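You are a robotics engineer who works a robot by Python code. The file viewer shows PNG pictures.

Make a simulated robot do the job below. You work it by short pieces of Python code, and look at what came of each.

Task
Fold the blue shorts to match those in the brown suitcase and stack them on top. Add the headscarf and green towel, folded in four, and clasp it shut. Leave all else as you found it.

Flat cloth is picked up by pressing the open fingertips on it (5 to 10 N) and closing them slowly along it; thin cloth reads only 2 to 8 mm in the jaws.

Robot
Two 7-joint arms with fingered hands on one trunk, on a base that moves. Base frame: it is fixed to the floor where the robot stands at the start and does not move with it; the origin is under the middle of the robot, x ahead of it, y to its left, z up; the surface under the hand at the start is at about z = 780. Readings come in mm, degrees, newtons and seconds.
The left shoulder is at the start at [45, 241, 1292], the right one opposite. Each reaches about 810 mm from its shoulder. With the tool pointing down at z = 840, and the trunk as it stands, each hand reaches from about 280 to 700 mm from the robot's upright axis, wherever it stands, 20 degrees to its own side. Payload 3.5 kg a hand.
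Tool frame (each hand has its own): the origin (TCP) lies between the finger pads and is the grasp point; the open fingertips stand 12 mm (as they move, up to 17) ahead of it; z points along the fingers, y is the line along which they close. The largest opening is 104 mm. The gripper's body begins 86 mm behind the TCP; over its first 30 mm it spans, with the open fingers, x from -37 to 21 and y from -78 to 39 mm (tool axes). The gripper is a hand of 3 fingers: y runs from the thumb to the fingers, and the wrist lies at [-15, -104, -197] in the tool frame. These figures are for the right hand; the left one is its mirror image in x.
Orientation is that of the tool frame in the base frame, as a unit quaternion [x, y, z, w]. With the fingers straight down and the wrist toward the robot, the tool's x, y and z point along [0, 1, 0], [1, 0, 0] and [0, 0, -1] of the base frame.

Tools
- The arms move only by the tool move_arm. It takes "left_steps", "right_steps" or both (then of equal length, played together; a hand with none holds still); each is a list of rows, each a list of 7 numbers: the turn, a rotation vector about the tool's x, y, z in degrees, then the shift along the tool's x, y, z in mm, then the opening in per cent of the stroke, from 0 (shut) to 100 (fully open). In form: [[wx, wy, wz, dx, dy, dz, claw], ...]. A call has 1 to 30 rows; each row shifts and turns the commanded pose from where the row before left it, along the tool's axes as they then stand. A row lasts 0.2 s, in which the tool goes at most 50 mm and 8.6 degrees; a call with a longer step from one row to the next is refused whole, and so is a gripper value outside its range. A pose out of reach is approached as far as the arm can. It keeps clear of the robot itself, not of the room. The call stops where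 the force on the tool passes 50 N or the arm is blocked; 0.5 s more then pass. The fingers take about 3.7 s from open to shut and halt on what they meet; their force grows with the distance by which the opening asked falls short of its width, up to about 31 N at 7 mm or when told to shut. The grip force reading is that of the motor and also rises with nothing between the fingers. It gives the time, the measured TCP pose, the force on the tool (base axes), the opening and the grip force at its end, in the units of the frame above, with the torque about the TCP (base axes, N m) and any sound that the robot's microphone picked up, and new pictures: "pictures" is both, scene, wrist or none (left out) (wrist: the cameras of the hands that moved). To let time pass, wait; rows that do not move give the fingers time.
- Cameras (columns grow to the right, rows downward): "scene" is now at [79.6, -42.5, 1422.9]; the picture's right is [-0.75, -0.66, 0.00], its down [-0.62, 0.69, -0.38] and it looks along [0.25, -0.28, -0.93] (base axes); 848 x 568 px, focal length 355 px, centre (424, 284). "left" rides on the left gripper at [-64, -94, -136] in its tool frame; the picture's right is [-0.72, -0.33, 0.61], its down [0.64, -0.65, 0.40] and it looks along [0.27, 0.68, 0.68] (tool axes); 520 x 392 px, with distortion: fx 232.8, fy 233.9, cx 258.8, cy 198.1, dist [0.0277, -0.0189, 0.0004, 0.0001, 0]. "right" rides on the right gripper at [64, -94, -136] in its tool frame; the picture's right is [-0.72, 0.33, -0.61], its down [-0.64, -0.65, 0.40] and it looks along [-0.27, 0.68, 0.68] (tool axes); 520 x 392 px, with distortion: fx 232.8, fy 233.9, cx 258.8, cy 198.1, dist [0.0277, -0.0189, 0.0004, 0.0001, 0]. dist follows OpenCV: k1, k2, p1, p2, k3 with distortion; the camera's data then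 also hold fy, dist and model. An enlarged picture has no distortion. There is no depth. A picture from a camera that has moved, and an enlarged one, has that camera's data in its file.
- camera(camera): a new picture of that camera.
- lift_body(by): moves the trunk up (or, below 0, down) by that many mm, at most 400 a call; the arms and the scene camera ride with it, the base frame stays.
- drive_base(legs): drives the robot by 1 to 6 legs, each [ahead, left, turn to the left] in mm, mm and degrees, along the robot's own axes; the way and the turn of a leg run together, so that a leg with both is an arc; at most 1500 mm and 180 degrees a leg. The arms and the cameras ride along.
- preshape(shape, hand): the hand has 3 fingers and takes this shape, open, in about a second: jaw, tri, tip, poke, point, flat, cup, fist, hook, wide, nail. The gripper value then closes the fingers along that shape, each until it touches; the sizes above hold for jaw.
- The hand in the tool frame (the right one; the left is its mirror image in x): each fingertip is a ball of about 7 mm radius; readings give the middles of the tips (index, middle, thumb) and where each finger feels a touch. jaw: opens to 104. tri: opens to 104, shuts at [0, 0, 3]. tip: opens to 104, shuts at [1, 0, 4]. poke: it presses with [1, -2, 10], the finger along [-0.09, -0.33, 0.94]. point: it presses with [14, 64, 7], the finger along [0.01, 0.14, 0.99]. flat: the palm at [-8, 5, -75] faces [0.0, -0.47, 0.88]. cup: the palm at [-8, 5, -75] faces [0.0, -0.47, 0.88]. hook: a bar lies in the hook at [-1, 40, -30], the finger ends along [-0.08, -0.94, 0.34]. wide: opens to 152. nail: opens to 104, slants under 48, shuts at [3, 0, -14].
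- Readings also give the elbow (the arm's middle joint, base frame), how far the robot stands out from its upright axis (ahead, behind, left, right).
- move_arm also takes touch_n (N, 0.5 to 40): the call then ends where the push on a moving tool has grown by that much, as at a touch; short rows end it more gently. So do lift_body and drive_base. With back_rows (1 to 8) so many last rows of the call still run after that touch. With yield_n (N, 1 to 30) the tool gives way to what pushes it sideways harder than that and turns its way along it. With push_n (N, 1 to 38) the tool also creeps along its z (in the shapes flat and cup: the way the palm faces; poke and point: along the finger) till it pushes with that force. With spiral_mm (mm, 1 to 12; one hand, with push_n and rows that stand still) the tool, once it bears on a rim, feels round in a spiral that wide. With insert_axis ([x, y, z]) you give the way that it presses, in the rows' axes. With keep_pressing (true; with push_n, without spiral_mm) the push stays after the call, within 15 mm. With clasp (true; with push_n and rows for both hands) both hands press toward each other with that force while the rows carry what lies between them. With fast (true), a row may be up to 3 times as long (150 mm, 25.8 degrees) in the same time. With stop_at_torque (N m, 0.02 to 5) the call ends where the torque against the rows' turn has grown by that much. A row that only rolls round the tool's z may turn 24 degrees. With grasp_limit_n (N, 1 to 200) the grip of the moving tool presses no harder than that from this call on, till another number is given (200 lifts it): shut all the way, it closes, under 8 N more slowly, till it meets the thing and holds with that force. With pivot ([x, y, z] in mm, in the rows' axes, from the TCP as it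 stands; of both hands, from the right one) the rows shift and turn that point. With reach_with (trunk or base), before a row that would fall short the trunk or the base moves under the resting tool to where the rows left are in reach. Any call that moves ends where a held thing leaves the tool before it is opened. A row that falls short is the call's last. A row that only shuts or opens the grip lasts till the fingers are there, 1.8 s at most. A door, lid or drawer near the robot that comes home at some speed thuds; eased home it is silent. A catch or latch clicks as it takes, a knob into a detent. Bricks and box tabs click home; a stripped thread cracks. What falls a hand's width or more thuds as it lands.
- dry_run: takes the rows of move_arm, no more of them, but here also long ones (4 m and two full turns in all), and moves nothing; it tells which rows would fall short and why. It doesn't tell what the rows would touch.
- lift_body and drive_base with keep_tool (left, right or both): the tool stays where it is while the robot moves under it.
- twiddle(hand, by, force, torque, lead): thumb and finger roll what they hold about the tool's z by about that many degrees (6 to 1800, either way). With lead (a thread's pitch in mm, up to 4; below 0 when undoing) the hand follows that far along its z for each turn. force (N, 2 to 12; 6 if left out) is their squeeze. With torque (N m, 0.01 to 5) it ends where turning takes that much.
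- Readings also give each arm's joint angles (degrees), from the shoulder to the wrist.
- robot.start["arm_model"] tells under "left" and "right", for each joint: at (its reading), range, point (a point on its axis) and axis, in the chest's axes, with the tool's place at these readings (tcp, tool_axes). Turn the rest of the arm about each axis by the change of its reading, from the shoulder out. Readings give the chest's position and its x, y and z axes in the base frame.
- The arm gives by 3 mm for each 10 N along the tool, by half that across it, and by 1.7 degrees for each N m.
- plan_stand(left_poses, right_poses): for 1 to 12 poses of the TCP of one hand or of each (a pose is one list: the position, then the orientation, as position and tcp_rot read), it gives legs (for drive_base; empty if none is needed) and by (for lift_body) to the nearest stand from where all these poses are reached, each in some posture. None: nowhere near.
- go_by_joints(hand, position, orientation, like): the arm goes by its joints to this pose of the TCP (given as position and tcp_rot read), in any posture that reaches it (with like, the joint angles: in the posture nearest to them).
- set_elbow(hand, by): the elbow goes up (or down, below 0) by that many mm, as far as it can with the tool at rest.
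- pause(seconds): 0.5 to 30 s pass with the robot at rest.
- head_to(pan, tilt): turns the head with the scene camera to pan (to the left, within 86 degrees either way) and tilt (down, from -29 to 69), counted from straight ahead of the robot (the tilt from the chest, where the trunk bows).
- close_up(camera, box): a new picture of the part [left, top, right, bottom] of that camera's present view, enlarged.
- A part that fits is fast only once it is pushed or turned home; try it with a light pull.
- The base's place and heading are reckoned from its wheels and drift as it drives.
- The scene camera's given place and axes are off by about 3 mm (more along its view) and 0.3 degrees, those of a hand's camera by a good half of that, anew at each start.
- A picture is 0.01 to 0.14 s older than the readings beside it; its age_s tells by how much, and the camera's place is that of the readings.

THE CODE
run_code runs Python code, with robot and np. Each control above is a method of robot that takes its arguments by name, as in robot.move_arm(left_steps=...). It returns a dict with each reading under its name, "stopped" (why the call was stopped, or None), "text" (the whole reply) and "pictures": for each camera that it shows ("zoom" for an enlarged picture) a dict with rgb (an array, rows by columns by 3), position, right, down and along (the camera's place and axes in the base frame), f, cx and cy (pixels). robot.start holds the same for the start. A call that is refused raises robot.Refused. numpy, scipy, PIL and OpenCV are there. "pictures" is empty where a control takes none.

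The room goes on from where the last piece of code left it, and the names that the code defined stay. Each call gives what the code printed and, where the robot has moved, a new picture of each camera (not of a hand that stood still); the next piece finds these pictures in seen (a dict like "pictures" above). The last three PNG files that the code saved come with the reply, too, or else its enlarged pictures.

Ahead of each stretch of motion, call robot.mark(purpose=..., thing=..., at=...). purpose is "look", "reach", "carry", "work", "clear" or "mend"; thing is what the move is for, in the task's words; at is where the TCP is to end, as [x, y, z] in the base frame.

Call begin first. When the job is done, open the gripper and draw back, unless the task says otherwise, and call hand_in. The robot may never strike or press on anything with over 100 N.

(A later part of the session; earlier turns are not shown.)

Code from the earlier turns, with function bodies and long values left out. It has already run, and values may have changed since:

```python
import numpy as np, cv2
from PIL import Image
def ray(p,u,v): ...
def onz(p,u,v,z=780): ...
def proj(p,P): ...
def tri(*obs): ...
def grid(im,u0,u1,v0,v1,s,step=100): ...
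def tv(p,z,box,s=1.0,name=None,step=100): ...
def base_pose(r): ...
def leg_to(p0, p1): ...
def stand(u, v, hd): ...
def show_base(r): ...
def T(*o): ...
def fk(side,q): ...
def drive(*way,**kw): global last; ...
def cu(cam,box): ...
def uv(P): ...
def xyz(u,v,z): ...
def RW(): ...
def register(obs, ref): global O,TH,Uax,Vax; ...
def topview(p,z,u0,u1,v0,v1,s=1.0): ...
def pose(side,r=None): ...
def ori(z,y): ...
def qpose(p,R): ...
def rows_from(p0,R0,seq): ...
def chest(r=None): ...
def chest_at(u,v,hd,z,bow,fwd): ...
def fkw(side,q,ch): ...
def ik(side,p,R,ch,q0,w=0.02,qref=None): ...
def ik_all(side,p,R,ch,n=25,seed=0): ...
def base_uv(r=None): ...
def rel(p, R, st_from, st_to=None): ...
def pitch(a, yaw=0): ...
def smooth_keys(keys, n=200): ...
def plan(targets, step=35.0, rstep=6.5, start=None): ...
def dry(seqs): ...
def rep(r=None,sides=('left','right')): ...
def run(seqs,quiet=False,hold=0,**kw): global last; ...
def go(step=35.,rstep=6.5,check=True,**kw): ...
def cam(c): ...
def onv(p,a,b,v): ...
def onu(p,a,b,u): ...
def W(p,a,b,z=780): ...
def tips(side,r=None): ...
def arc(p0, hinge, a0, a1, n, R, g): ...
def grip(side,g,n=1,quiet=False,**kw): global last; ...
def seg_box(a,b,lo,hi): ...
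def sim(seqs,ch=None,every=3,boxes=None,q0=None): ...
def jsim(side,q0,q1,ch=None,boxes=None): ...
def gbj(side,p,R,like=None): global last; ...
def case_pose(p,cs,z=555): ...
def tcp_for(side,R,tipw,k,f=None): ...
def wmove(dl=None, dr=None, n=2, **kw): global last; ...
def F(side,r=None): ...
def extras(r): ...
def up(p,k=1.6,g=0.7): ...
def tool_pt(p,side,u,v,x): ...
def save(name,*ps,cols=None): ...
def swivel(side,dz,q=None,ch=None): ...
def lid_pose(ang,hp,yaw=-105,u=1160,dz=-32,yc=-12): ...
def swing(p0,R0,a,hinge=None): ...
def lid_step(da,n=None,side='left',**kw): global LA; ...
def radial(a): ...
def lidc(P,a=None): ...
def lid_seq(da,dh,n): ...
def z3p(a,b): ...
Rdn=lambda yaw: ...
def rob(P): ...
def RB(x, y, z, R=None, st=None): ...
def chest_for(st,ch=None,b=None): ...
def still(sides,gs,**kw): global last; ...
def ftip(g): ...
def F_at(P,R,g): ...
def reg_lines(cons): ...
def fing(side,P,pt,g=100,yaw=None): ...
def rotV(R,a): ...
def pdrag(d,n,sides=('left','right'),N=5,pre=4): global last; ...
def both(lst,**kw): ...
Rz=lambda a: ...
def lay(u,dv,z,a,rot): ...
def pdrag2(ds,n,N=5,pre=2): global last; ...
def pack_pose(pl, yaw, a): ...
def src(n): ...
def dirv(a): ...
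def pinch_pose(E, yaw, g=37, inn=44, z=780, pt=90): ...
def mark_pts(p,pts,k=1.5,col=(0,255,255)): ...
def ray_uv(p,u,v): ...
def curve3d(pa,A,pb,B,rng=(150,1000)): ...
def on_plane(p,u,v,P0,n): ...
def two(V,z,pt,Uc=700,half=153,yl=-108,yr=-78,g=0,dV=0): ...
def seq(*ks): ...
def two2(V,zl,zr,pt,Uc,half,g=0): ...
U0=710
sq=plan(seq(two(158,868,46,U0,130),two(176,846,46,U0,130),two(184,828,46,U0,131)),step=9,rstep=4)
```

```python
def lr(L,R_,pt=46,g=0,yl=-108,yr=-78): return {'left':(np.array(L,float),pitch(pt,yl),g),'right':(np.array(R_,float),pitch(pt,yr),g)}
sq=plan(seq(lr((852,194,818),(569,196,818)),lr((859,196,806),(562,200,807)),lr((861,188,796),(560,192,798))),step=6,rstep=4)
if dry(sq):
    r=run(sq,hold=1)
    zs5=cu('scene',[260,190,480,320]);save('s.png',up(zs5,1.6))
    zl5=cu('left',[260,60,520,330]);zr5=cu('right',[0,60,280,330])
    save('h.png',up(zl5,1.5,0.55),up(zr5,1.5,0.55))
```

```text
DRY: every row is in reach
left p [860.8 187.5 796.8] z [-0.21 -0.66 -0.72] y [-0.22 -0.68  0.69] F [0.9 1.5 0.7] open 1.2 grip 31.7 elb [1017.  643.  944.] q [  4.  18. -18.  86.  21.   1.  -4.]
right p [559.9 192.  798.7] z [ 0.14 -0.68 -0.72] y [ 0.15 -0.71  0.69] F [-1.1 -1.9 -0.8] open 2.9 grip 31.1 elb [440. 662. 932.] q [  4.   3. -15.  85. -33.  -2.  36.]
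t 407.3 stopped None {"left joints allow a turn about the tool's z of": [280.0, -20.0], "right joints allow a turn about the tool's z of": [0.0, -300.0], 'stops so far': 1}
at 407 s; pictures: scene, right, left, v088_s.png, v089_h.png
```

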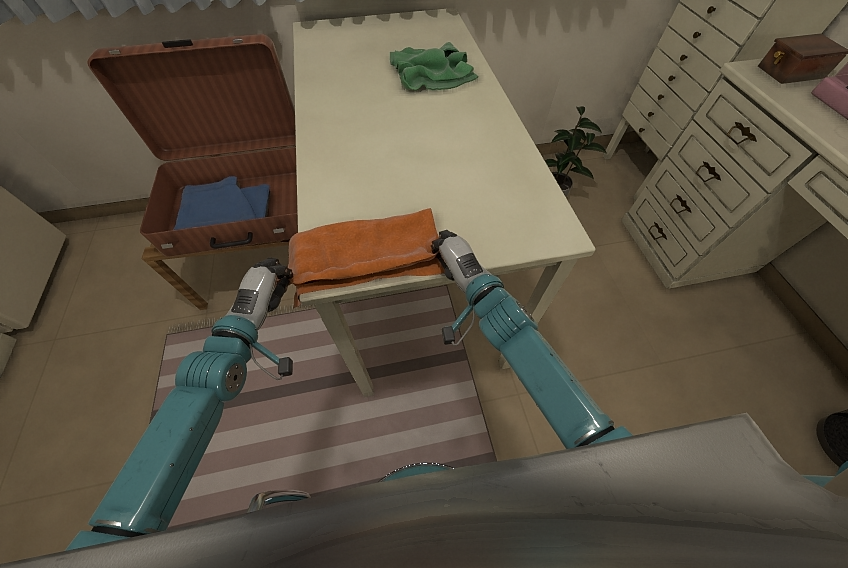

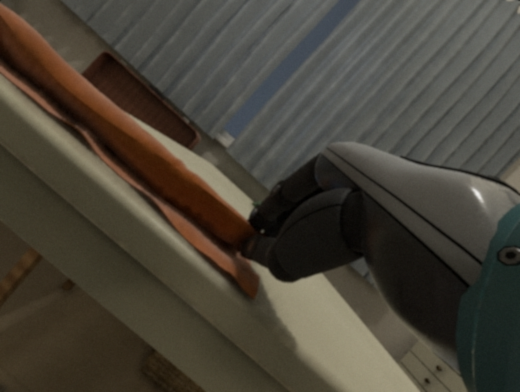

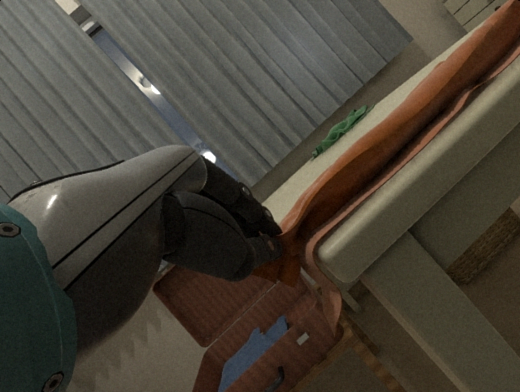

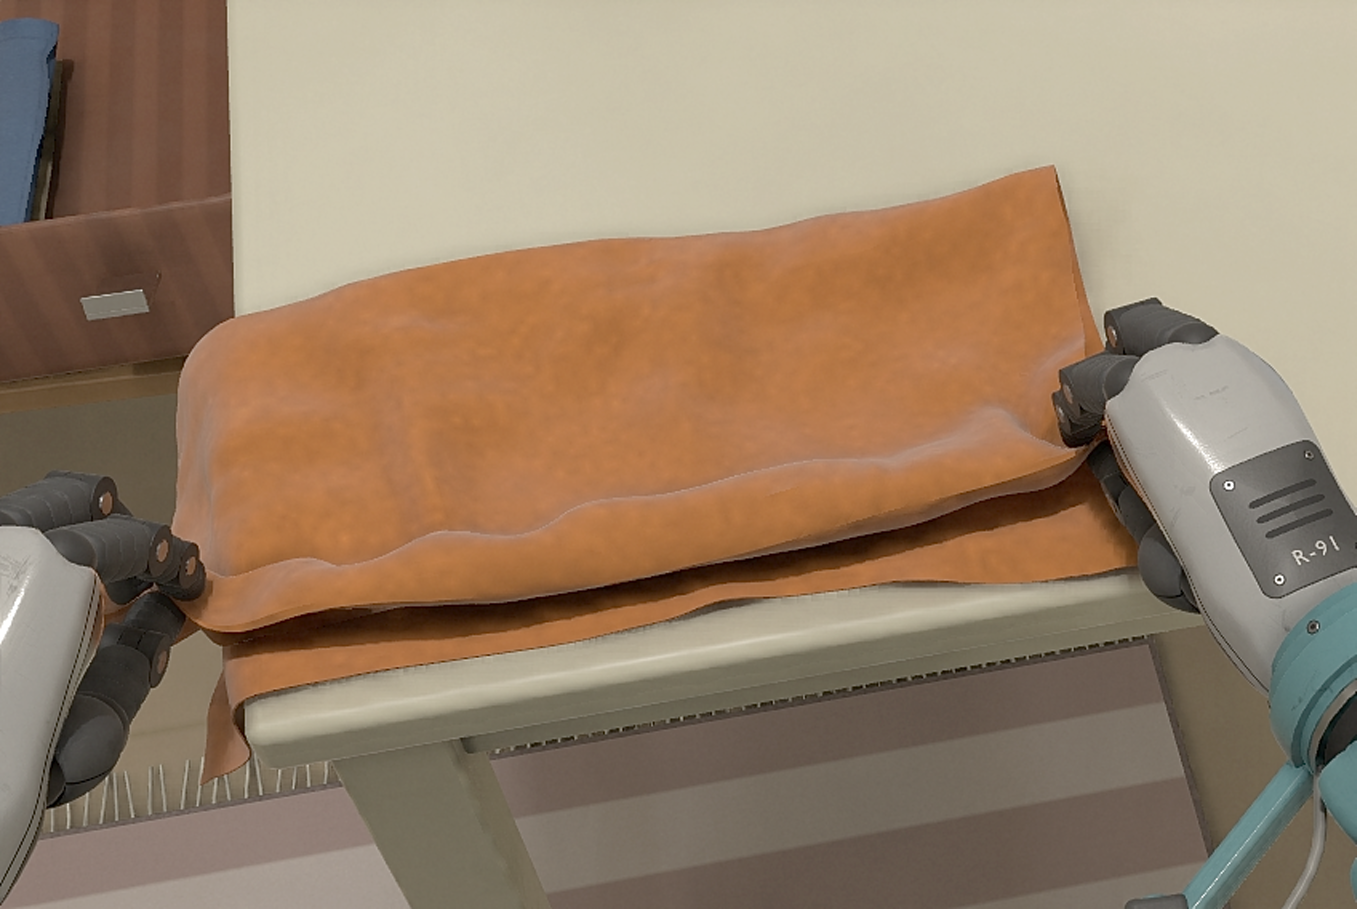

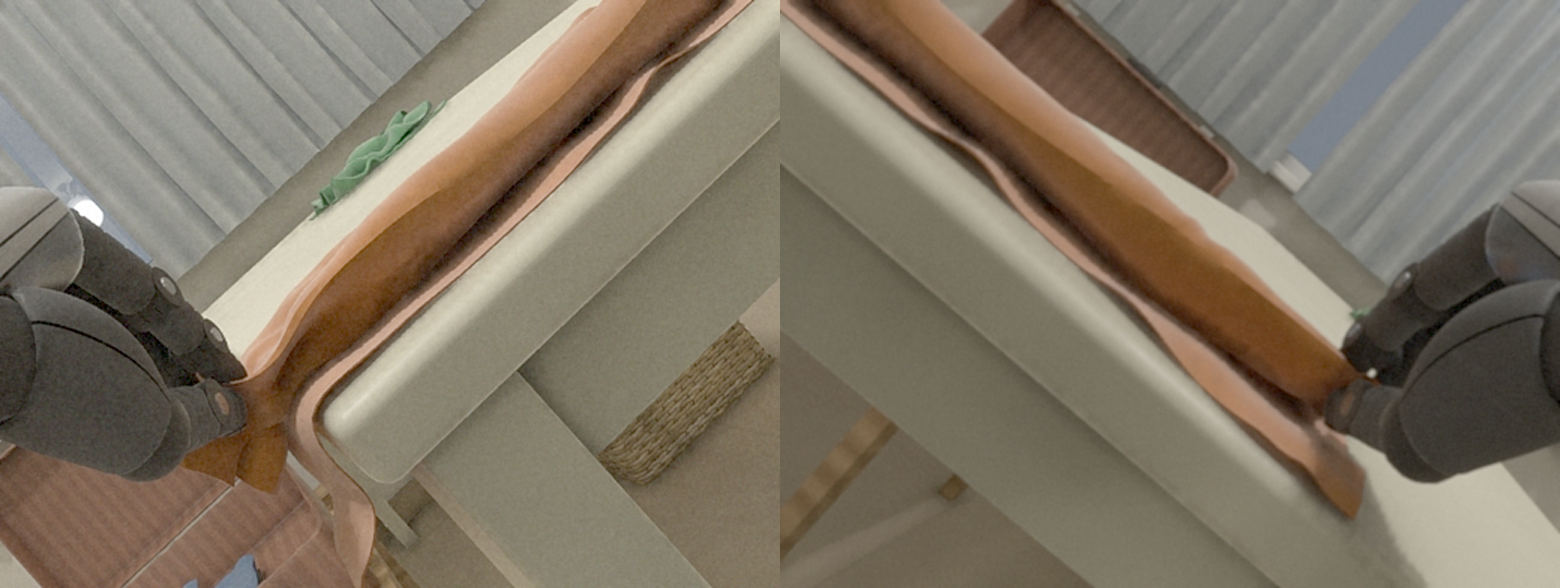

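```python
sq=plan(seq(lr((862,190,800),(560,194,803),g=10),lr((863,194,804),(559,198,808),g=20),lr((866,215,812),(557,220,815),g=30),lr((872,250,845),(552,255,845),g=40)),step=5,rstep=4)
print(len(sq['left']))
if dry(sq):
    robot.mark(purpose='clear',thing='headscarf',at=list(xyz(*sq['left'][-1][0])))
    r=run(sq,hold=1)
    zs5=cu('scene',[260,190,480,320]);save('s.png',up(zs5,1.6))
    zl5=cu('left',[240,100,520,392]);zr5=cu('right',[0,100,280,392])
    save('h.png',up(zl5,1.5,0.55),up(zr5,1.5,0.55))
    Image.fromarray(tv(zs5,785,(500,900,0,260),2.6,step=50)).save('tv.png')
```

```text
17
DRY: every row is in reach
left p [872.4 249.3 844.7] z [-0.22 -0.66 -0.72] y [-0.22 -0.68  0.7 ] F [0.9 1.5 0.2] open 40.3 grip 0.0 elb [1029.  713.  952.] q [-10.  20. -11. 108.  19.  -7.  -4.]
right p [552.1 255.  844.3] z [ 0.15 -0.68 -0.72] y [ 0.15 -0.7   0.69] F [-1.2 -1.8  0.4] open 39.7 grip 0.1 elb [402. 722. 938.] q [ -7.  11. -19. 107. -29. -12.  36.]
t 411.2 stopped None {"left joints allow a turn about the tool's z of": [120.0, -20.0], "right joints allow a turn about the tool's z of": [10.0, -120.0], 'stops so far': 1}
at 411 s; pictures: scene, right, left, v090_s.png, v091_h.png, tv.png
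```

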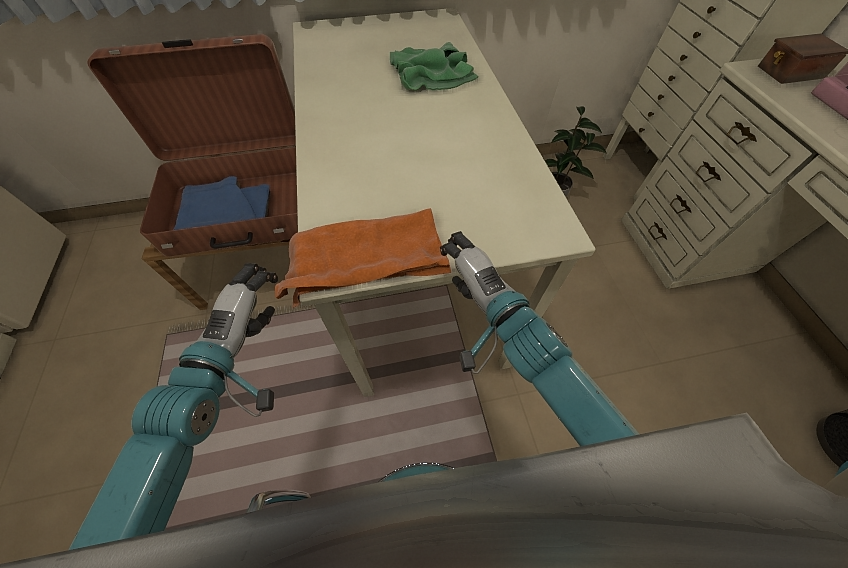

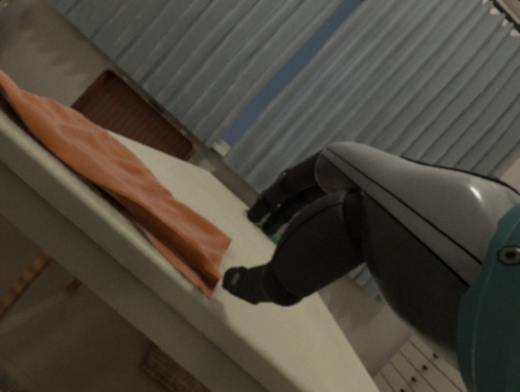

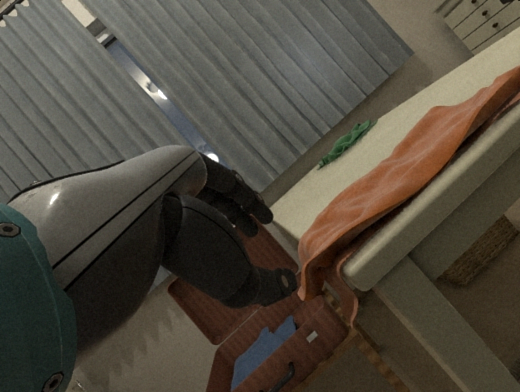

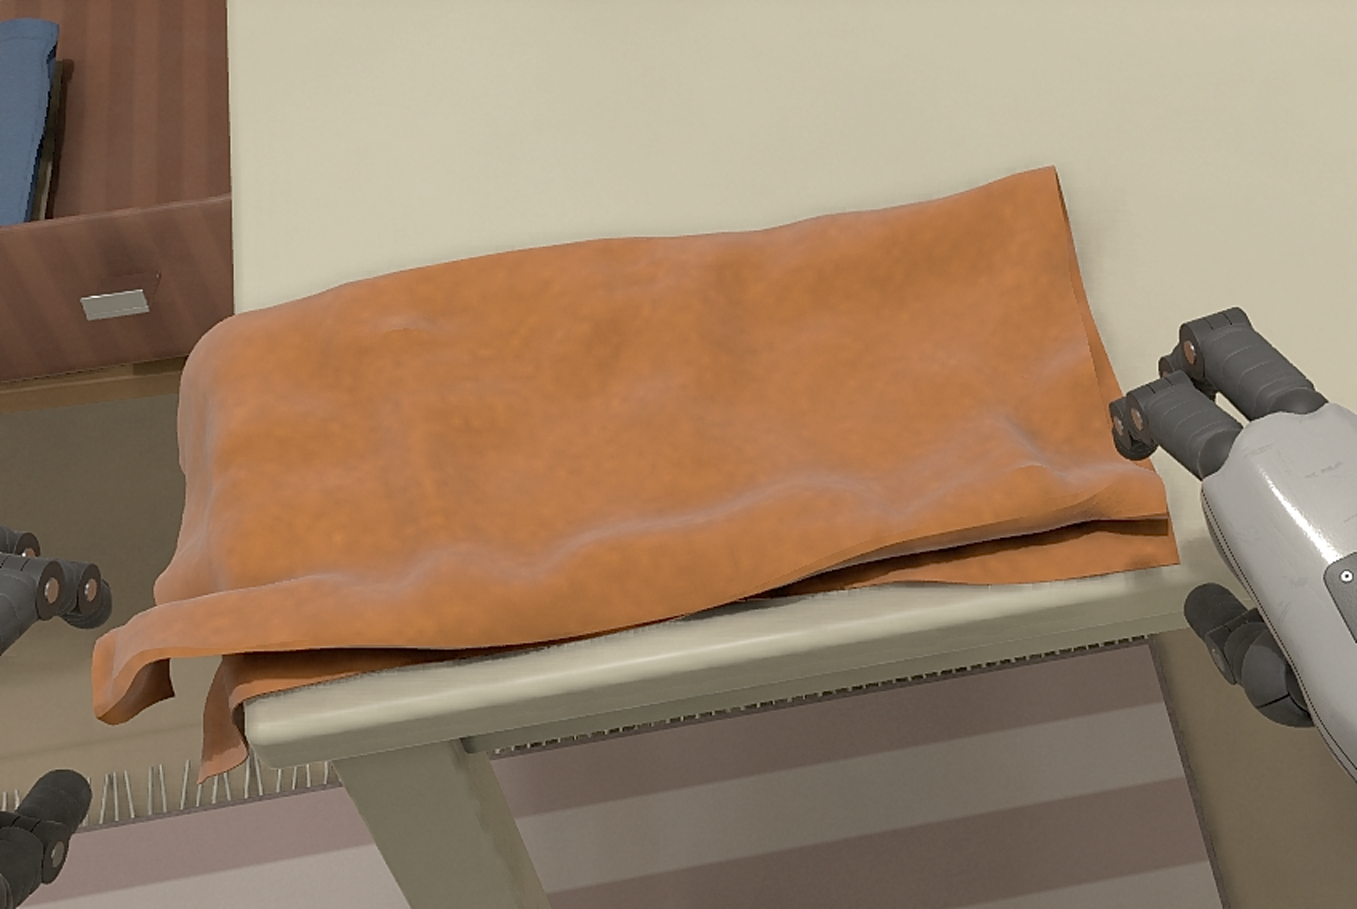

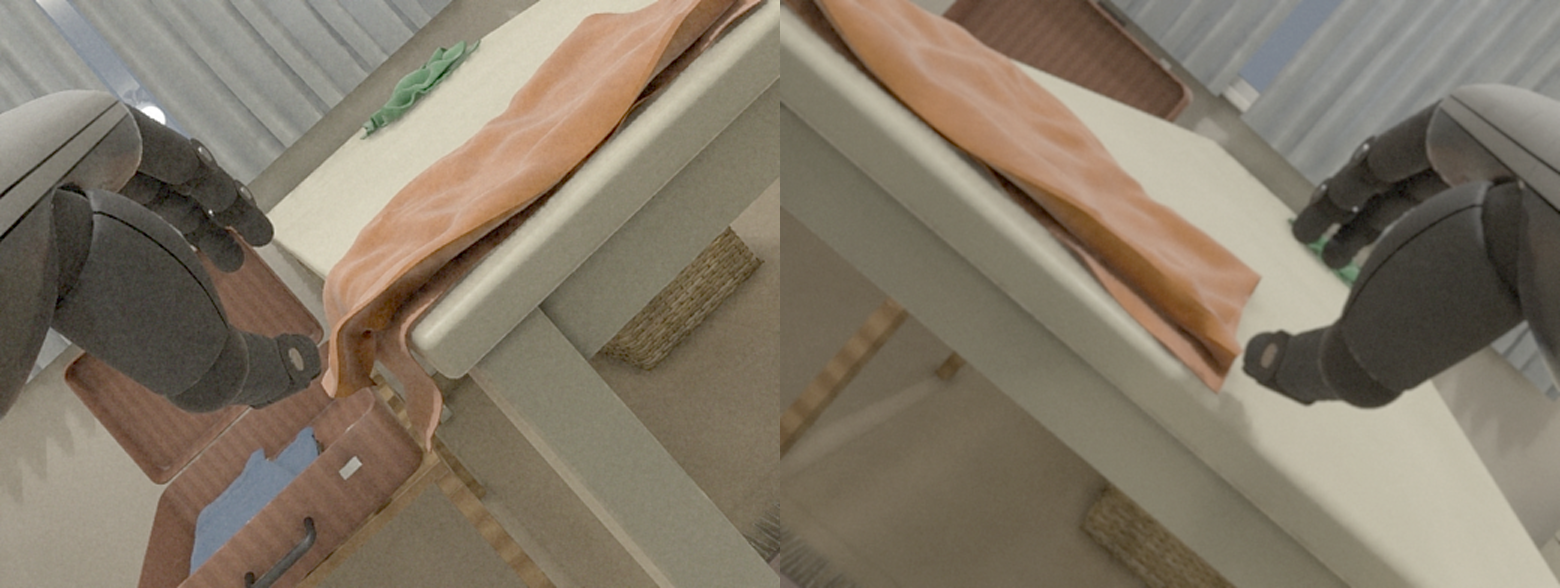

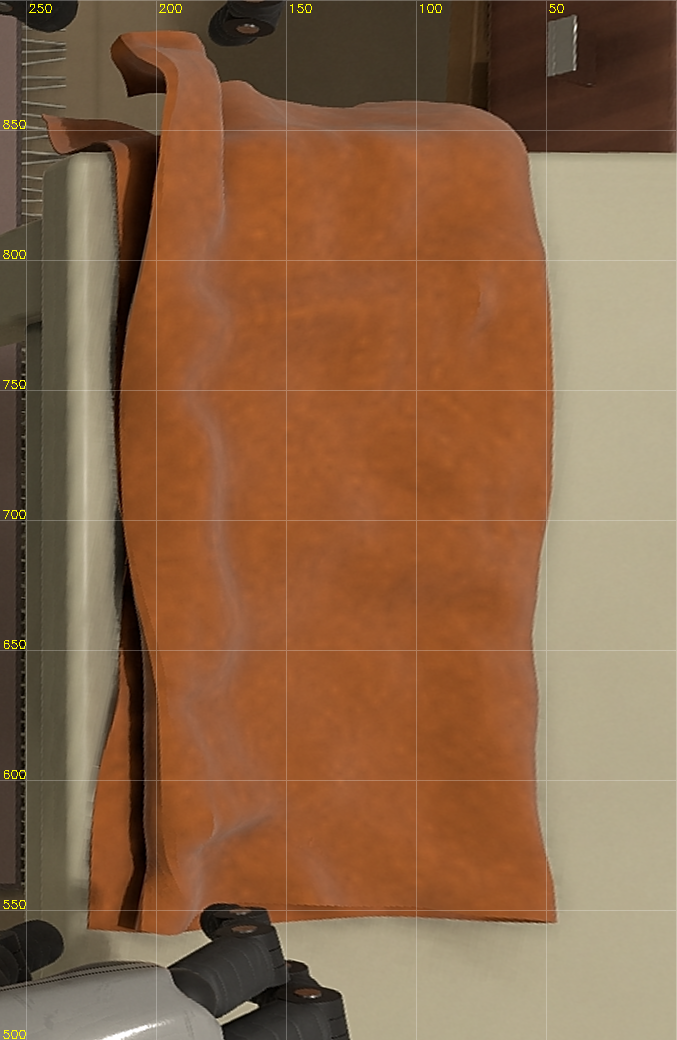

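```python
Rd=pitch(91,-86)
sq=plan({'left':[(np.array([890,255,900.]),pitch(50,-108),60),(np.array([880,240,930.]),pitch(52,-108),70),(np.array([880,240,940.]),pitch(52,-108),70)],
         'right':[(np.array([562,190,860.]),pitch(68,-82),60),(np.array([575,126,825.]),Rd,68),(np.array([575,124,799.]),Rd,68)]},step=22,rstep=6)
sim(sq,every=0)
if dry(sq):
    robot.mark(purpose='work',thing='shift the half-folded headscarf',at=list(xyz(553,124,795)))
    r=run(sq)
    r=pdrag2({'right':(-23,0,0)},6,N=4,pre=4)
    zs5=cu('scene',[260,190,480,320]);save('s.png',up(zs5,1.6))
    save('h.png',up(cu('left',[240,200,460,392]),1.5,0.55))
```

```text
left min clear 239 max err 0.0 min margin 17 q end [ -5.  20.  -5. 127.  19. -37.   1.] elbow [1035.  686.  950.]
right min clear 173 max err 0.0 min margin 24 q end [ 41.   1. -28.  64.   4. -61.  22.] elbow [ 452.  485. 1002.]
DRY: every row is in reach
left p [880.1 239.8 940.3] z [-0.19 -0.59 -0.79] y [-0.24 -0.75  0.62] F [0.8 1.3 0.2] open 74.8 grip 0.1 elb [1029.  687.  949.] q [ -5.  19.  -4. 127.  20. -37.  -1.]
right p [574.5 123.9 799.3] z [ 0.    0.01 -1.  ] y [ 0.07 -1.   -0.01] F [-0.4  0.3 -0.5] open 71.6 grip 0.0 elb [ 429.  475. 1013.] q [ 44.   6. -39.  64.  10. -60.  29.]
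t 413.5 stopped None {"left joints allow a turn about the tool's z of": [290.0, -20.0], "right joints allow a turn about the tool's z of": [60.0, -60.0], 'stops so far': 1}
right p [552.1 123.6 793.1] z [ 0.  0. -1.] y [ 0.07 -1.   -0.  ] F [ 1.2 -0.7  2.9] open 72.5 grip 0.0 elb [ 415.  481. 1009.] q [ 43.   9. -38.  64.  12. -58.  28.]
t 415.8 stopped None {"right joints allow a turn about the tool's z of": [60.0, -60.0], 'stops so far': 1}
at 416 s; pictures: scene, right, left, v092_s.png, v093_h.png
```

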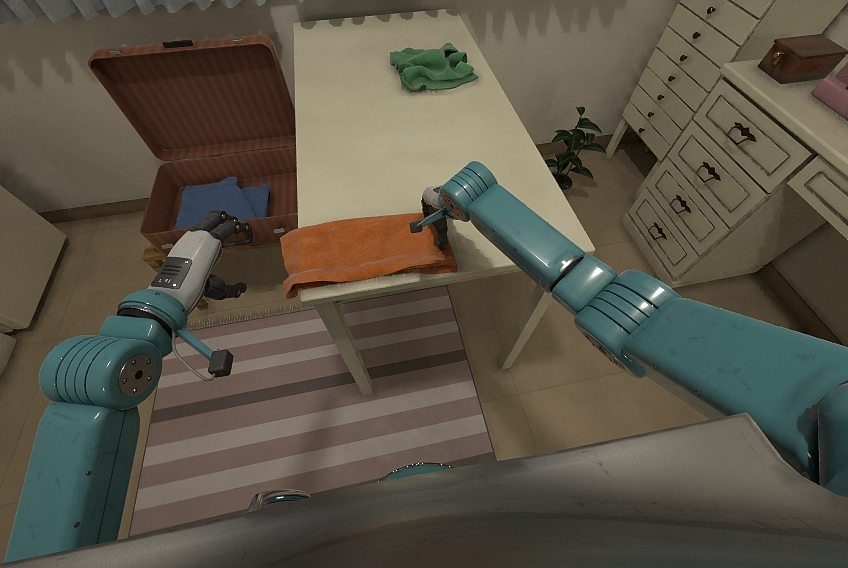

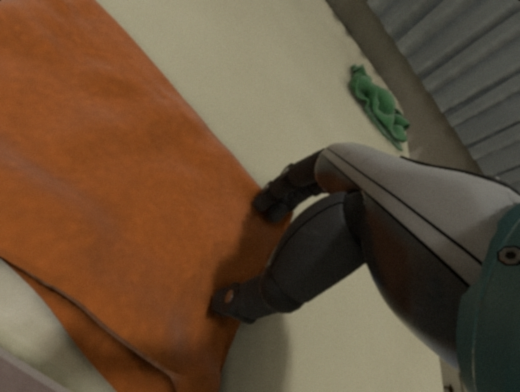

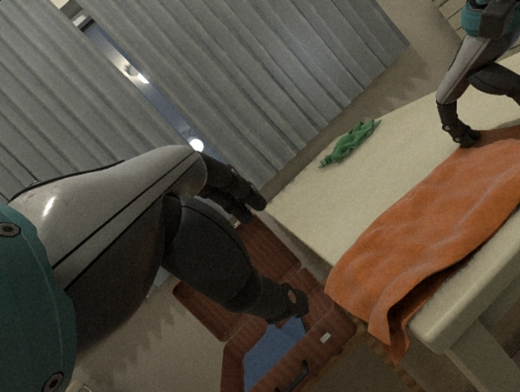

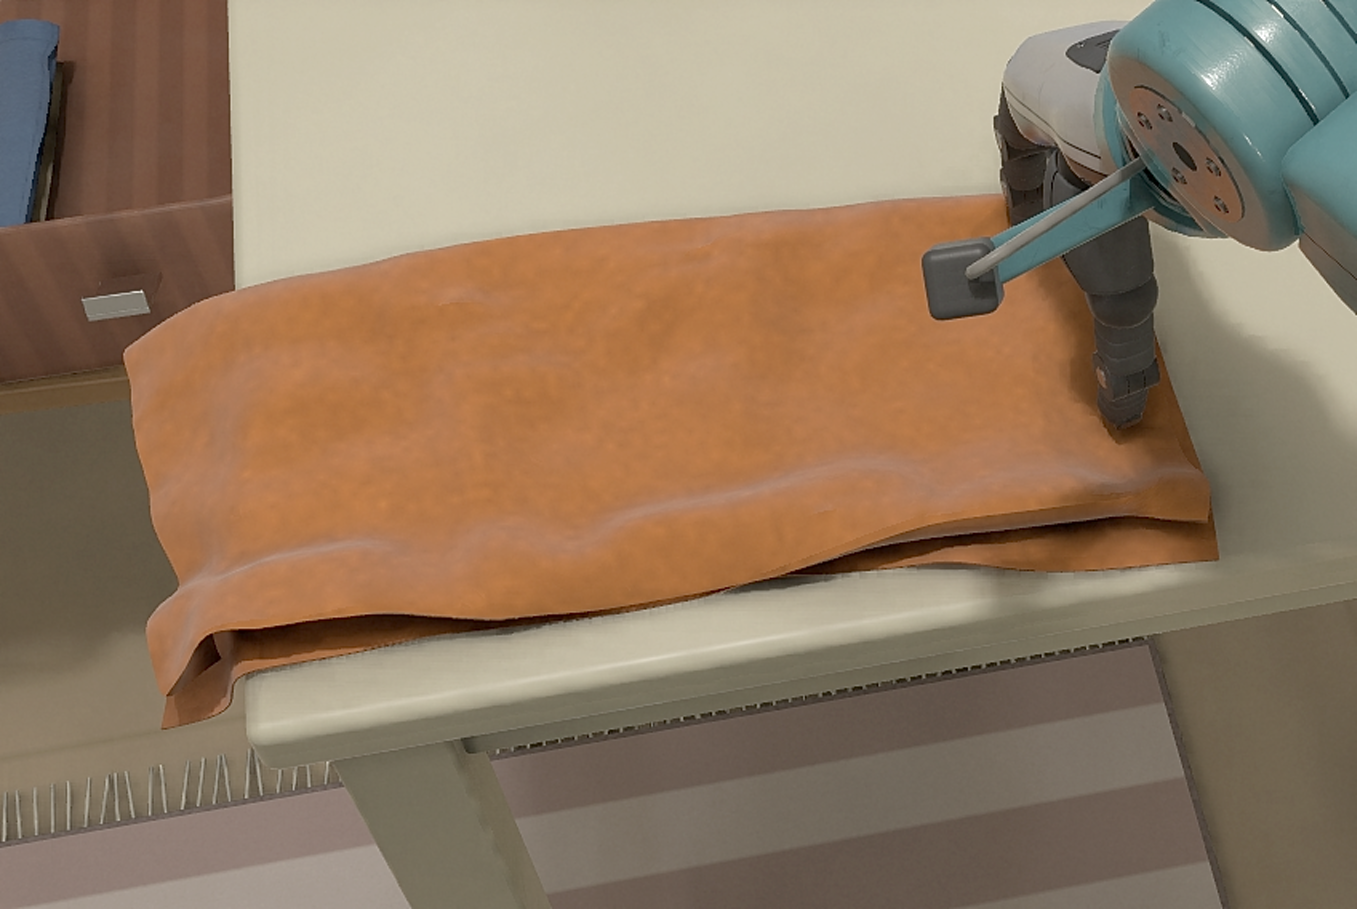

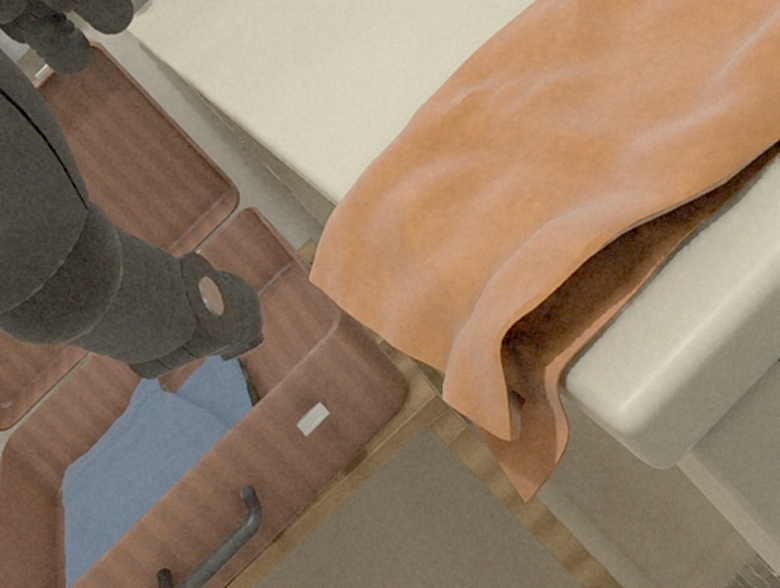

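```python
zl6=cu('left',[240,200,460,392])
for a,b in [((124,354),(311,278)),((163,728),(528,501)),((168,695),(510,439)),((234,680),(562,380))]:
    print(T((zs5,a[0]/1.6,a[1]/1.6),(zl6,b[0]/1.5,b[1]/1.5)))
print(W(zs5,1218/1.6,560/1.6,782),W(zs5,1207/1.6,520/1.6,790))
Cs=(1335,125,180)
YW={'left':160,'right':200};VW={'left':72,'right':178}
ch=chest_at(*Cs,1144,10.6,69)
for s in('left','right'): print(fing(s,[836,VW[s],828],42,100)[0],fing(s,[850,VW[s],795],42,0)[0])
pre={s:(fing(s,[900,VW[s]+(-40 if s=='left' else 40),900],42,80)) for s in YW}
s2=plan({s:[fing(s,[840,VW[s],826],42,90),fing(s,[855,VW[s],792],42,0)] for s in YW},start={s:pre[s][:2] for s in YW})
sim(s2,ch=ch,every=3,q0={'left':[0,20,-10,120,20,-40,0],'right':[0,20,-10,120,20,-40,0]})
```

```text
(array([881.1,  57.5, 771.2]), [3.3, 3.3])
(array([874.1, 206.4, 758.8]), [1.4, 1.4])
(array([865. , 209.6, 782. ]), [1.5, 1.5])
(array([841.9, 214.4, 789.6]), [2.4, 2.4])
[529.4 225.8 782. ] [531.  214.9 790. ]
[876.6  59.9 786.7] [857.9  71.8 792.3]
[876.6 190.1 786.7] [857.9 178.2 792.3]
left 0 q [-21.   6. -18. 134.   5. -17.  -9.] err 0.0 elbow [1381. -139.  870.] clear 248
left 3 q [-10.   0. -20. 114.   4. -10. -10.] err 0.0 elbow [1326. -107.  848.] clear 177
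left min clear 177 max err 0.0 min margin 10 q end [-10.   0. -20. 114.   4. -10. -10.] elbow [1326. -107.  848.]
right 0 q [-21.   6. -18. 134.   5. -17.  -9.] err 0.0 elbow [1381.  389.  870.] clear 255
right 3 q [-10.   0. -20. 114.   4. -10. -10.] err 0.0 elbow [1326.  357.  848.] clear 178
right min clear 178 max err 0.0 min margin 10 q end [-10.   0. -20. 114.   4. -10. -10.] elbow [1326.  357.  848.]
at 416 s; pictures: 505_zoom.png
```

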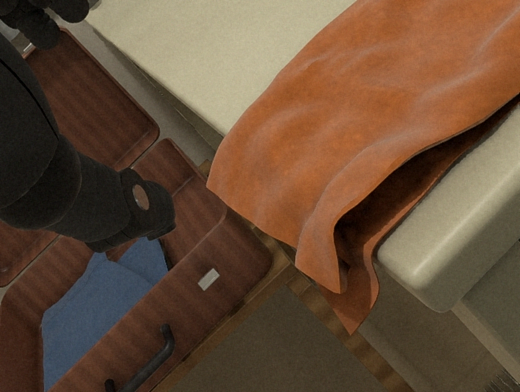

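```python
Cs=(1315,128,180)
tl=RB(440,165,930,pitch(46,-20));tr=RB(440,-165,930,pitch(46,20))
pl,Rl=pose('left');pr,Rr=pose('right')
sq=plan({'left':[(pl,Rl,72),(*tl,80)],'right':[(pr+[0,5,35],Rr,70),(*tr,80)]},step=28,rstep=6.5)
sim(sq,every=0)
if dry(sq):
    robot.mark(purpose='reach',thing='short end of the half-folded headscarf',at=list(xyz(875,72,930)))
    r=run(sq)
    r=drive((1130,660,-125),(1320,400,-162),Cs)
    ps=cam('scene')
    Image.fromarray(tv(ps,780,(180,950,-700,300),1.1,step=100)).save('tv.png')
```

```text
left min clear 295 max err 0.0 min margin 15 q end [-15.  18.  -8. 129.  18. -24.  -5.] elbow [1021.  737.  955.]
right min clear 192 max err 0.0 min margin 15 q end [-11.  34. -18. 129. -13. -23.  38.] elbow [293. 733. 982.]
DRY: every row is in reach
left p [841.  283.4 930.5] z [-0.25 -0.65 -0.72] y [-0.27 -0.67  0.69] F [1.1 0.6 0.4] open 85.3 grip 0.1 elb [1020.  737.  954.] q [-15.  17.  -8. 129.  18. -24.  -4.]
right p [511.3 293.2 930. ] z [ 0.22 -0.65 -0.73] y [ 0.22 -0.69  0.69] F [-1.1 -1.5 -0.4] open 83.2 grip 0.0 elb [289. 730. 984.] q [-10.  35. -19. 129. -14. -24.  40.]
t 418.3 stopped None {"left joints allow a turn about the tool's z of": [50.0, -10.0], "right joints allow a turn about the tool's z of": [40.0, -50.0], 'stops so far': 1}
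base uv [1308.2  122.8] hd 178.0 stopped None
at 425 s; pictures: scene, right, left, tv.png
```

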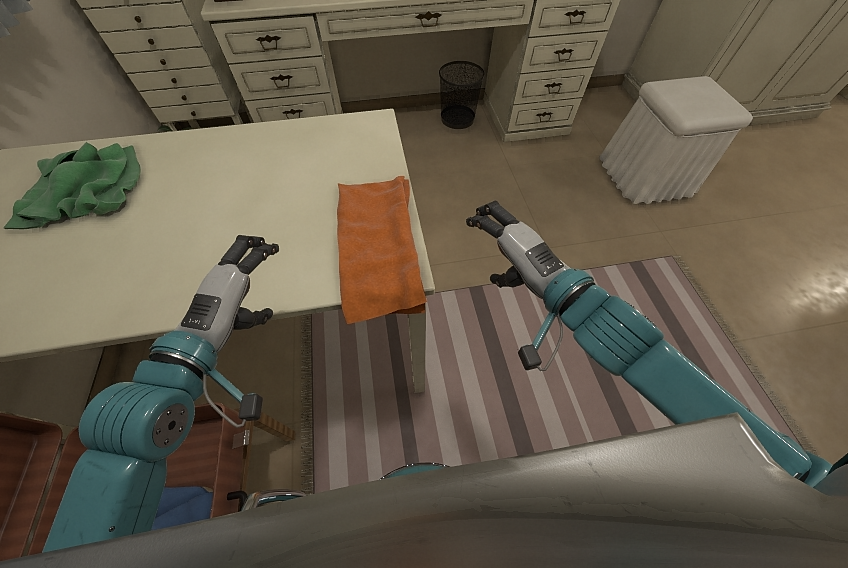

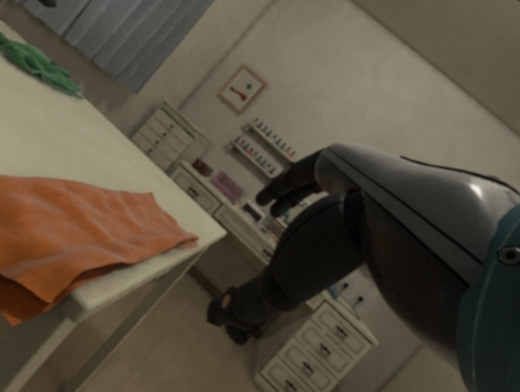

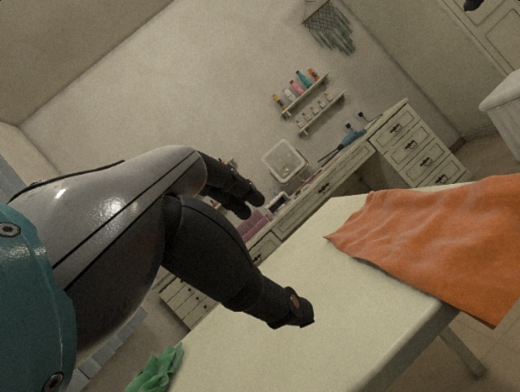

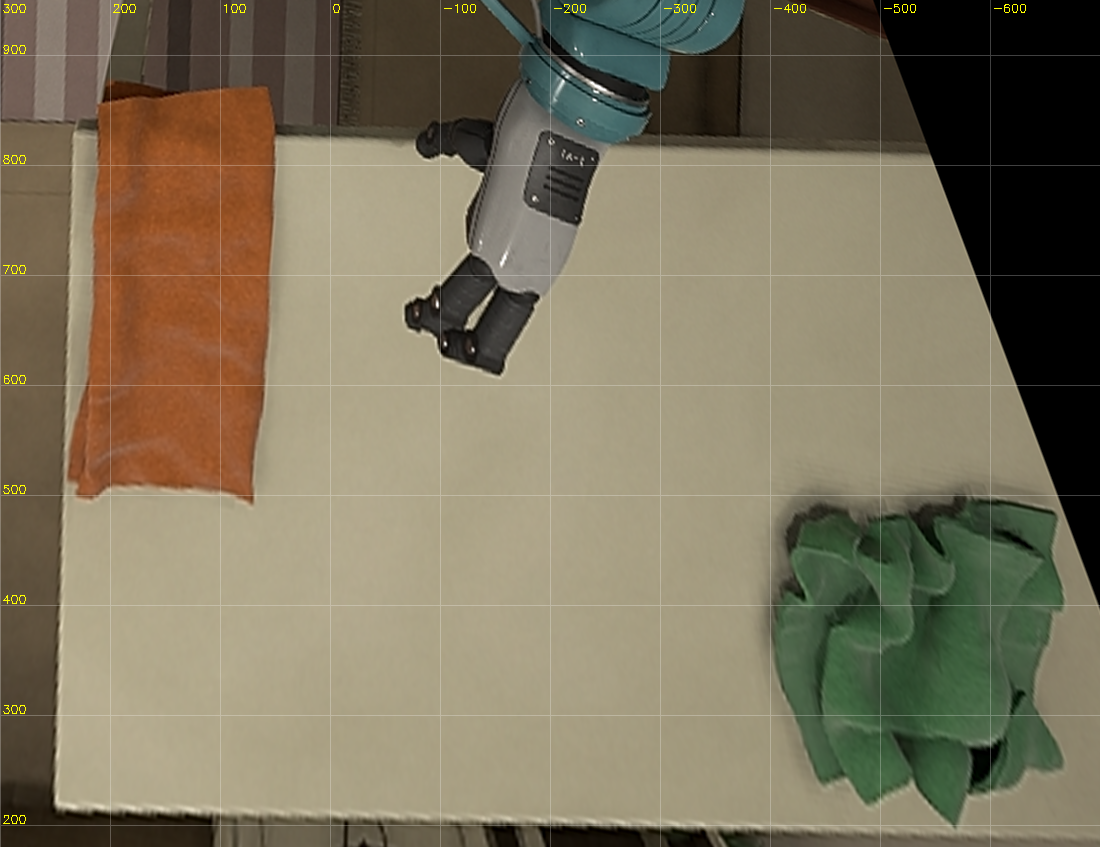

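```python
reg_lines([(np.array([833,230,780]),0,843),(np.array([812,-540,780]),0,843),(np.array([215,245,780]),0,228),(np.array([188,-690,780]),0,228),(np.array([830,232,780]),1,229),(np.array([215,250,780]),1,229)])
print(base_uv());rep()
zs7=cu('scene',[310,240,460,340]);zl7=cu('left',[400,230,520,350]);zr7=cu('right',[0,230,130,340])
save('s.png',up(zs7,1.5));save('h.png',up(zl7,1.5,0.55),up(zr7,1.5,0.55))
```

```text
rot 1.65 shift [17.9 -3.9] res [ 1.3  2.5 -1.9 -1.9 -0.1  0.1]
TH -26.96 O [-14.2  61.1   0. ] res [array([0., 0.]), array([0., 0.])]
[1322.4  133.5  179.7]
left p [878.8 -27.  930.1] z [-0.65  0.24 -0.72] y [-0.68  0.25  0.69] F [ 1.6 -1.3  0.5] open 85.3 grip 0.1 elb [1337. -194.  954.] q [-15.  17.  -8. 129.  18. -24.  -4.]
right p [880.2 303.1 929.2] z [-0.64 -0.23 -0.73] y [-0.69 -0.24  0.68] F [-0.5  1.  -0.5] open 83.2 grip 0.2 elb [1311.  538.  984.] q [-10.  35. -19. 129. -14. -24.  39.]
t 424.7 stopped None {'stops so far': 1}
at 425 s; pictures: v094_s.png, v095_h.png
```

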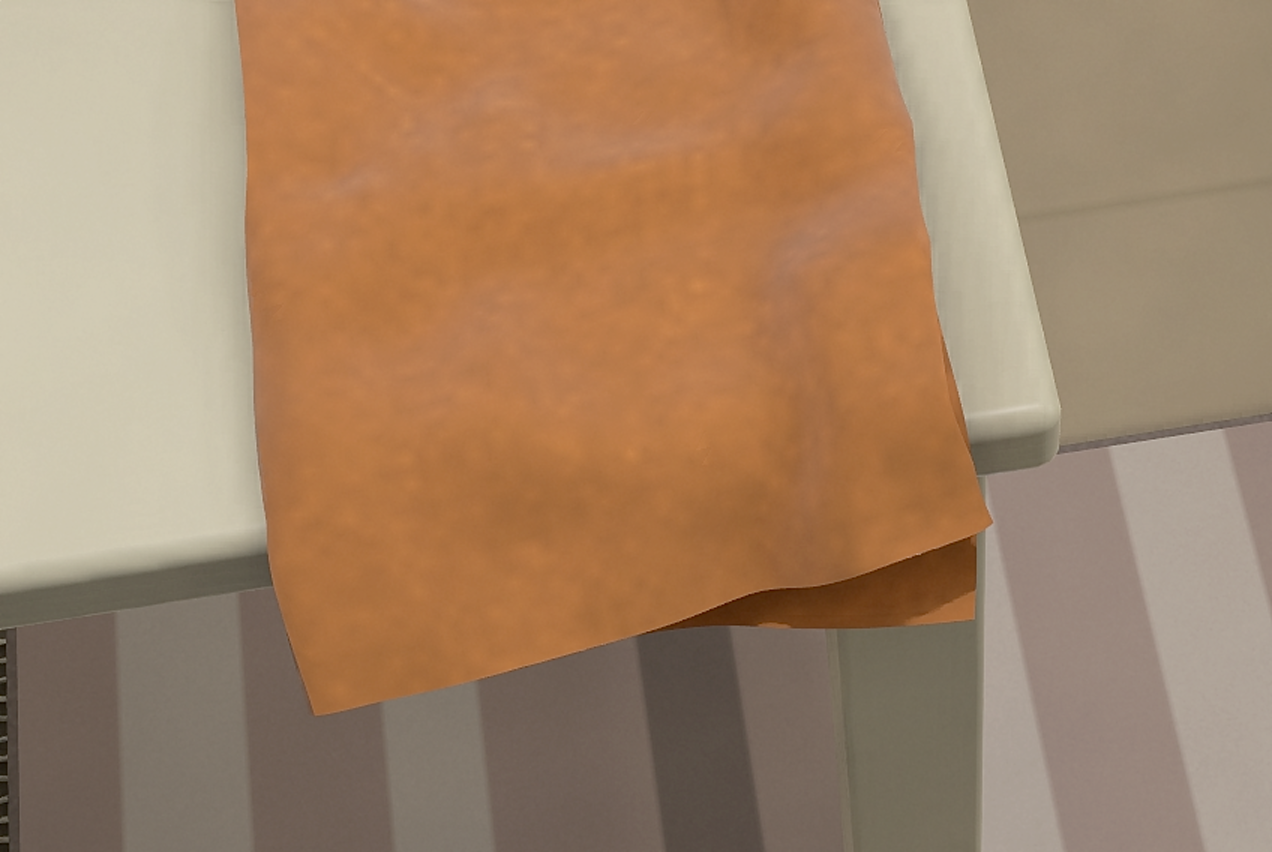

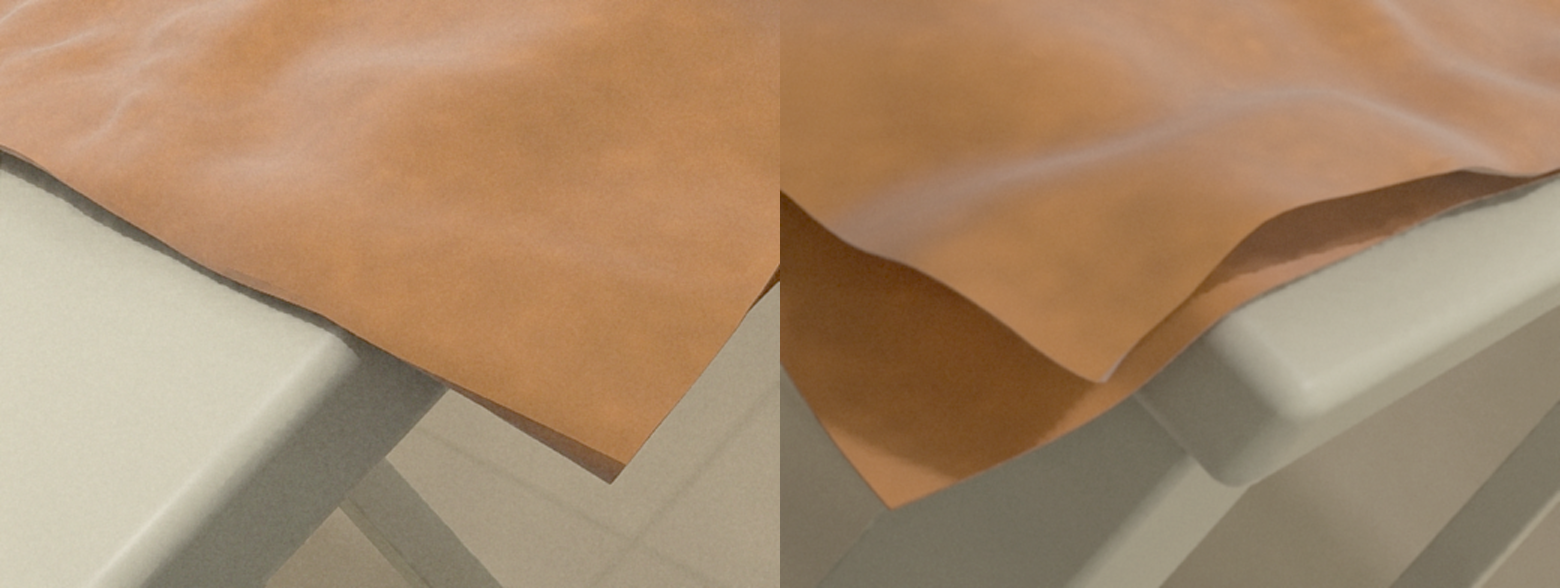

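```python
k=1.5
print(T((zs7,315/k,715/k),(zl7,612/k,483/k)))
print(T((zs7,975/k,620/k),(zr7,110/k,510/k)))
print(T((zs7,992/k,523/k),(zr7,323/k,382/k)))
print('table corner',T((zs7,1050/k,408/k),(zr7,525/k,400/k)), W(zs7,268/k,535/k,777),W(zs7,246/k,200/k,785),W(zs7,930/k,250/k,790))
def thumb(side,P,pt,g,yaw=None):
    R=pitch(pt,YW[side] if yaw is None else yaw);f=np.array([0,-(7.6+0.505*g),2.8])
    return np.array(P,float)-R@f,R,g
for g,P in [(70,[846,0,815]),(40,[850,0,802]),(10,[851,0,795])]:
    p,R,_=fing('left',P,42,g);print(g,p,p+R@[0,-(7.6+0.505*g),2.8])
```

```text
(array([883.2,  54.8, 767.2]), [1.2, 1.2])
(array([874.9, 205.1, 747.5]), [0.0, 0.0])
(array([863.8, 211.3, 773.8]), [0.6, 0.6])
table corner (array([835.3, 230. , 771.4]), [0.4, 0.4]) [839.9  48.  777. ] [751.2  49.3 785. ] [798.1 208.2 790. ]
70 [876.8  -8.5 785.3] [901.8 -17.7 751.5]
40 [871.   -5.  783.9] [886.5 -10.6 761.4]
10 [862.2  -1.4 788.5] [868.2  -3.6 777.2]
at 425 s; pictures: none, as the robot has not moved
```

```python
YW={'left':161,'right':199};VW={'left':74,'right':184}
def th(s,U,z,pt,g):
    sg=-1 if s=='left' else 1
    return thumb(s,[U,VW[s]+sg*(U-860)*np.tan(np.radians(19)),z],pt,g)
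sq=plan({s:[th(s,955,770,32,100),th(s,915,728,28,100),th(s,880,719,27,100),th(s,851,721,27,100)] for s in YW},step=20,rstep=5)
qq=sim(sq,every=4)
s2=plan({s:[th(s,854,746,30,72),th(s,858,765,34,42),th(s,860,781,38,10)] for s in YW},step=4,start={s:sq[s][-1][:2] for s in sq})
sim(s2,q0=qq,every=0)
print(dry({s:sq[s]+s2[s][-1:] for s in sq}))
if dry(sq):
    robot.mark(purpose='reach',thing='short end of the half-folded headscarf',at=list(xyz(*sq['left'][-1][0])))
    r=run(sq)
    print(np.array(tips('left')),np.array(tips('right')))
    save('h.png',up(cu('left',[200,150,460,392]),1.5,0.55),up(cu('right',[60,150,320,392]),1.5,0.55))
    save('s.png',up(cu('scene',[290,230,480,360]),1.5))
```

```text
left 0 q [-17.  16. -10. 126.  16. -18.  -6.] err 0.0 elbow [1348. -186.  955.] clear 268
left 4 q [-20.  11. -17. 112.  12.   7. -10.] err 0.0 elbow [1370. -159.  956.] clear 247
left 8 q [-14.   7. -23.  89.  10.  30. -10.] err 0.0 elbow [1342. -134.  944.] clear 226
left 12 q [  2.   2. -24.  65.   9.  40.  -8.] err 0.0 elbow [1259. -105.  932.] clear 159
left 13 q [  5.   0. -24.  61.   9.  40.  -8.] err 0.0 elbow [1241.  -98.  933.] clear 140
left min clear 140 max err 0.0 min margin 18 q end [  5.   0. -24.  61.   9.  40.  -8.] elbow [1241.  -98.  933.]
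right 0 q [-13.  29. -19. 126. -18. -19.  38.] err 0.0 elbow [1327.  513.  973.] clear 299
right 4 q [-21.   7. -14. 111. -30.   7.  29.] err 0.0 elbow [1377.  402.  955.] clear 260
right 8 q [-17.  -7.  -9.  88. -29.  32.  17.] err 0.0 elbow [1357.  333.  949.] clear 230
right 12 q [ -1. -11.  -4.  64. -27.  42.  11.] err 0.0 elbow [1271.  312.  938.] clear 160
right 13 q [  3. -12.  -4.  60. -27.  42.  11.] err 0.0 elbow [1252.  308.  940.] clear 141
right min clear 141 max err 0.0 min margin 11 q end [  3. -12.  -4.  60. -27.  42.  11.] elbow [1252.  308.  940.]
left min clear 142 max err 0.0 min margin 24 q end [ -6.   2. -21.  86.  10.  15. -11.] elbow [1298. -109.  934.]
right min clear 143 max err 0.0 min margin 11 q end [ -8.  -7. -13.  85. -30.  16.  20.] elbow [1308.  332.  938.]
DRY: every row is in reach
True
DRY: every row is in reach
left p [828.7  85.3 774.2] z [-0.84  0.29 -0.45] y [-0.43  0.15  0.89] F [ 2.1 -1.9  0.3] open 97.7 grip 0.0 elb [1242.  -97.  933.] q [  5.   0. -24.  62.   9.  40.  -8.]
right p [828.4 174.5 773.4] z [-0.84 -0.29 -0.46] y [-0.43 -0.15  0.89] F [-3.1  1.  -0.2] open 101.8 grip 0.0 elb [1199.  409.  941.] q [ 15.  11. -54.  60.  51.  48. -29.]
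t 430.2 stopped None {"left joints allow a turn about the tool's z of": [310.0, -10.0], "right joints allow a turn about the tool's z of": [50.0, -310.0], 'stops so far': 1}
[[804.   99.5 820.7]
 [796.6  84.9 824.9]
 [853.   77.3 720.2]] [[804.1 159.4 820. ]
 [795.9 174.9 824.1]
 [852.8 183.3 719.1]]
at 431 s; pictures: scene, right, left, v096_h.png, v097_s.png
```

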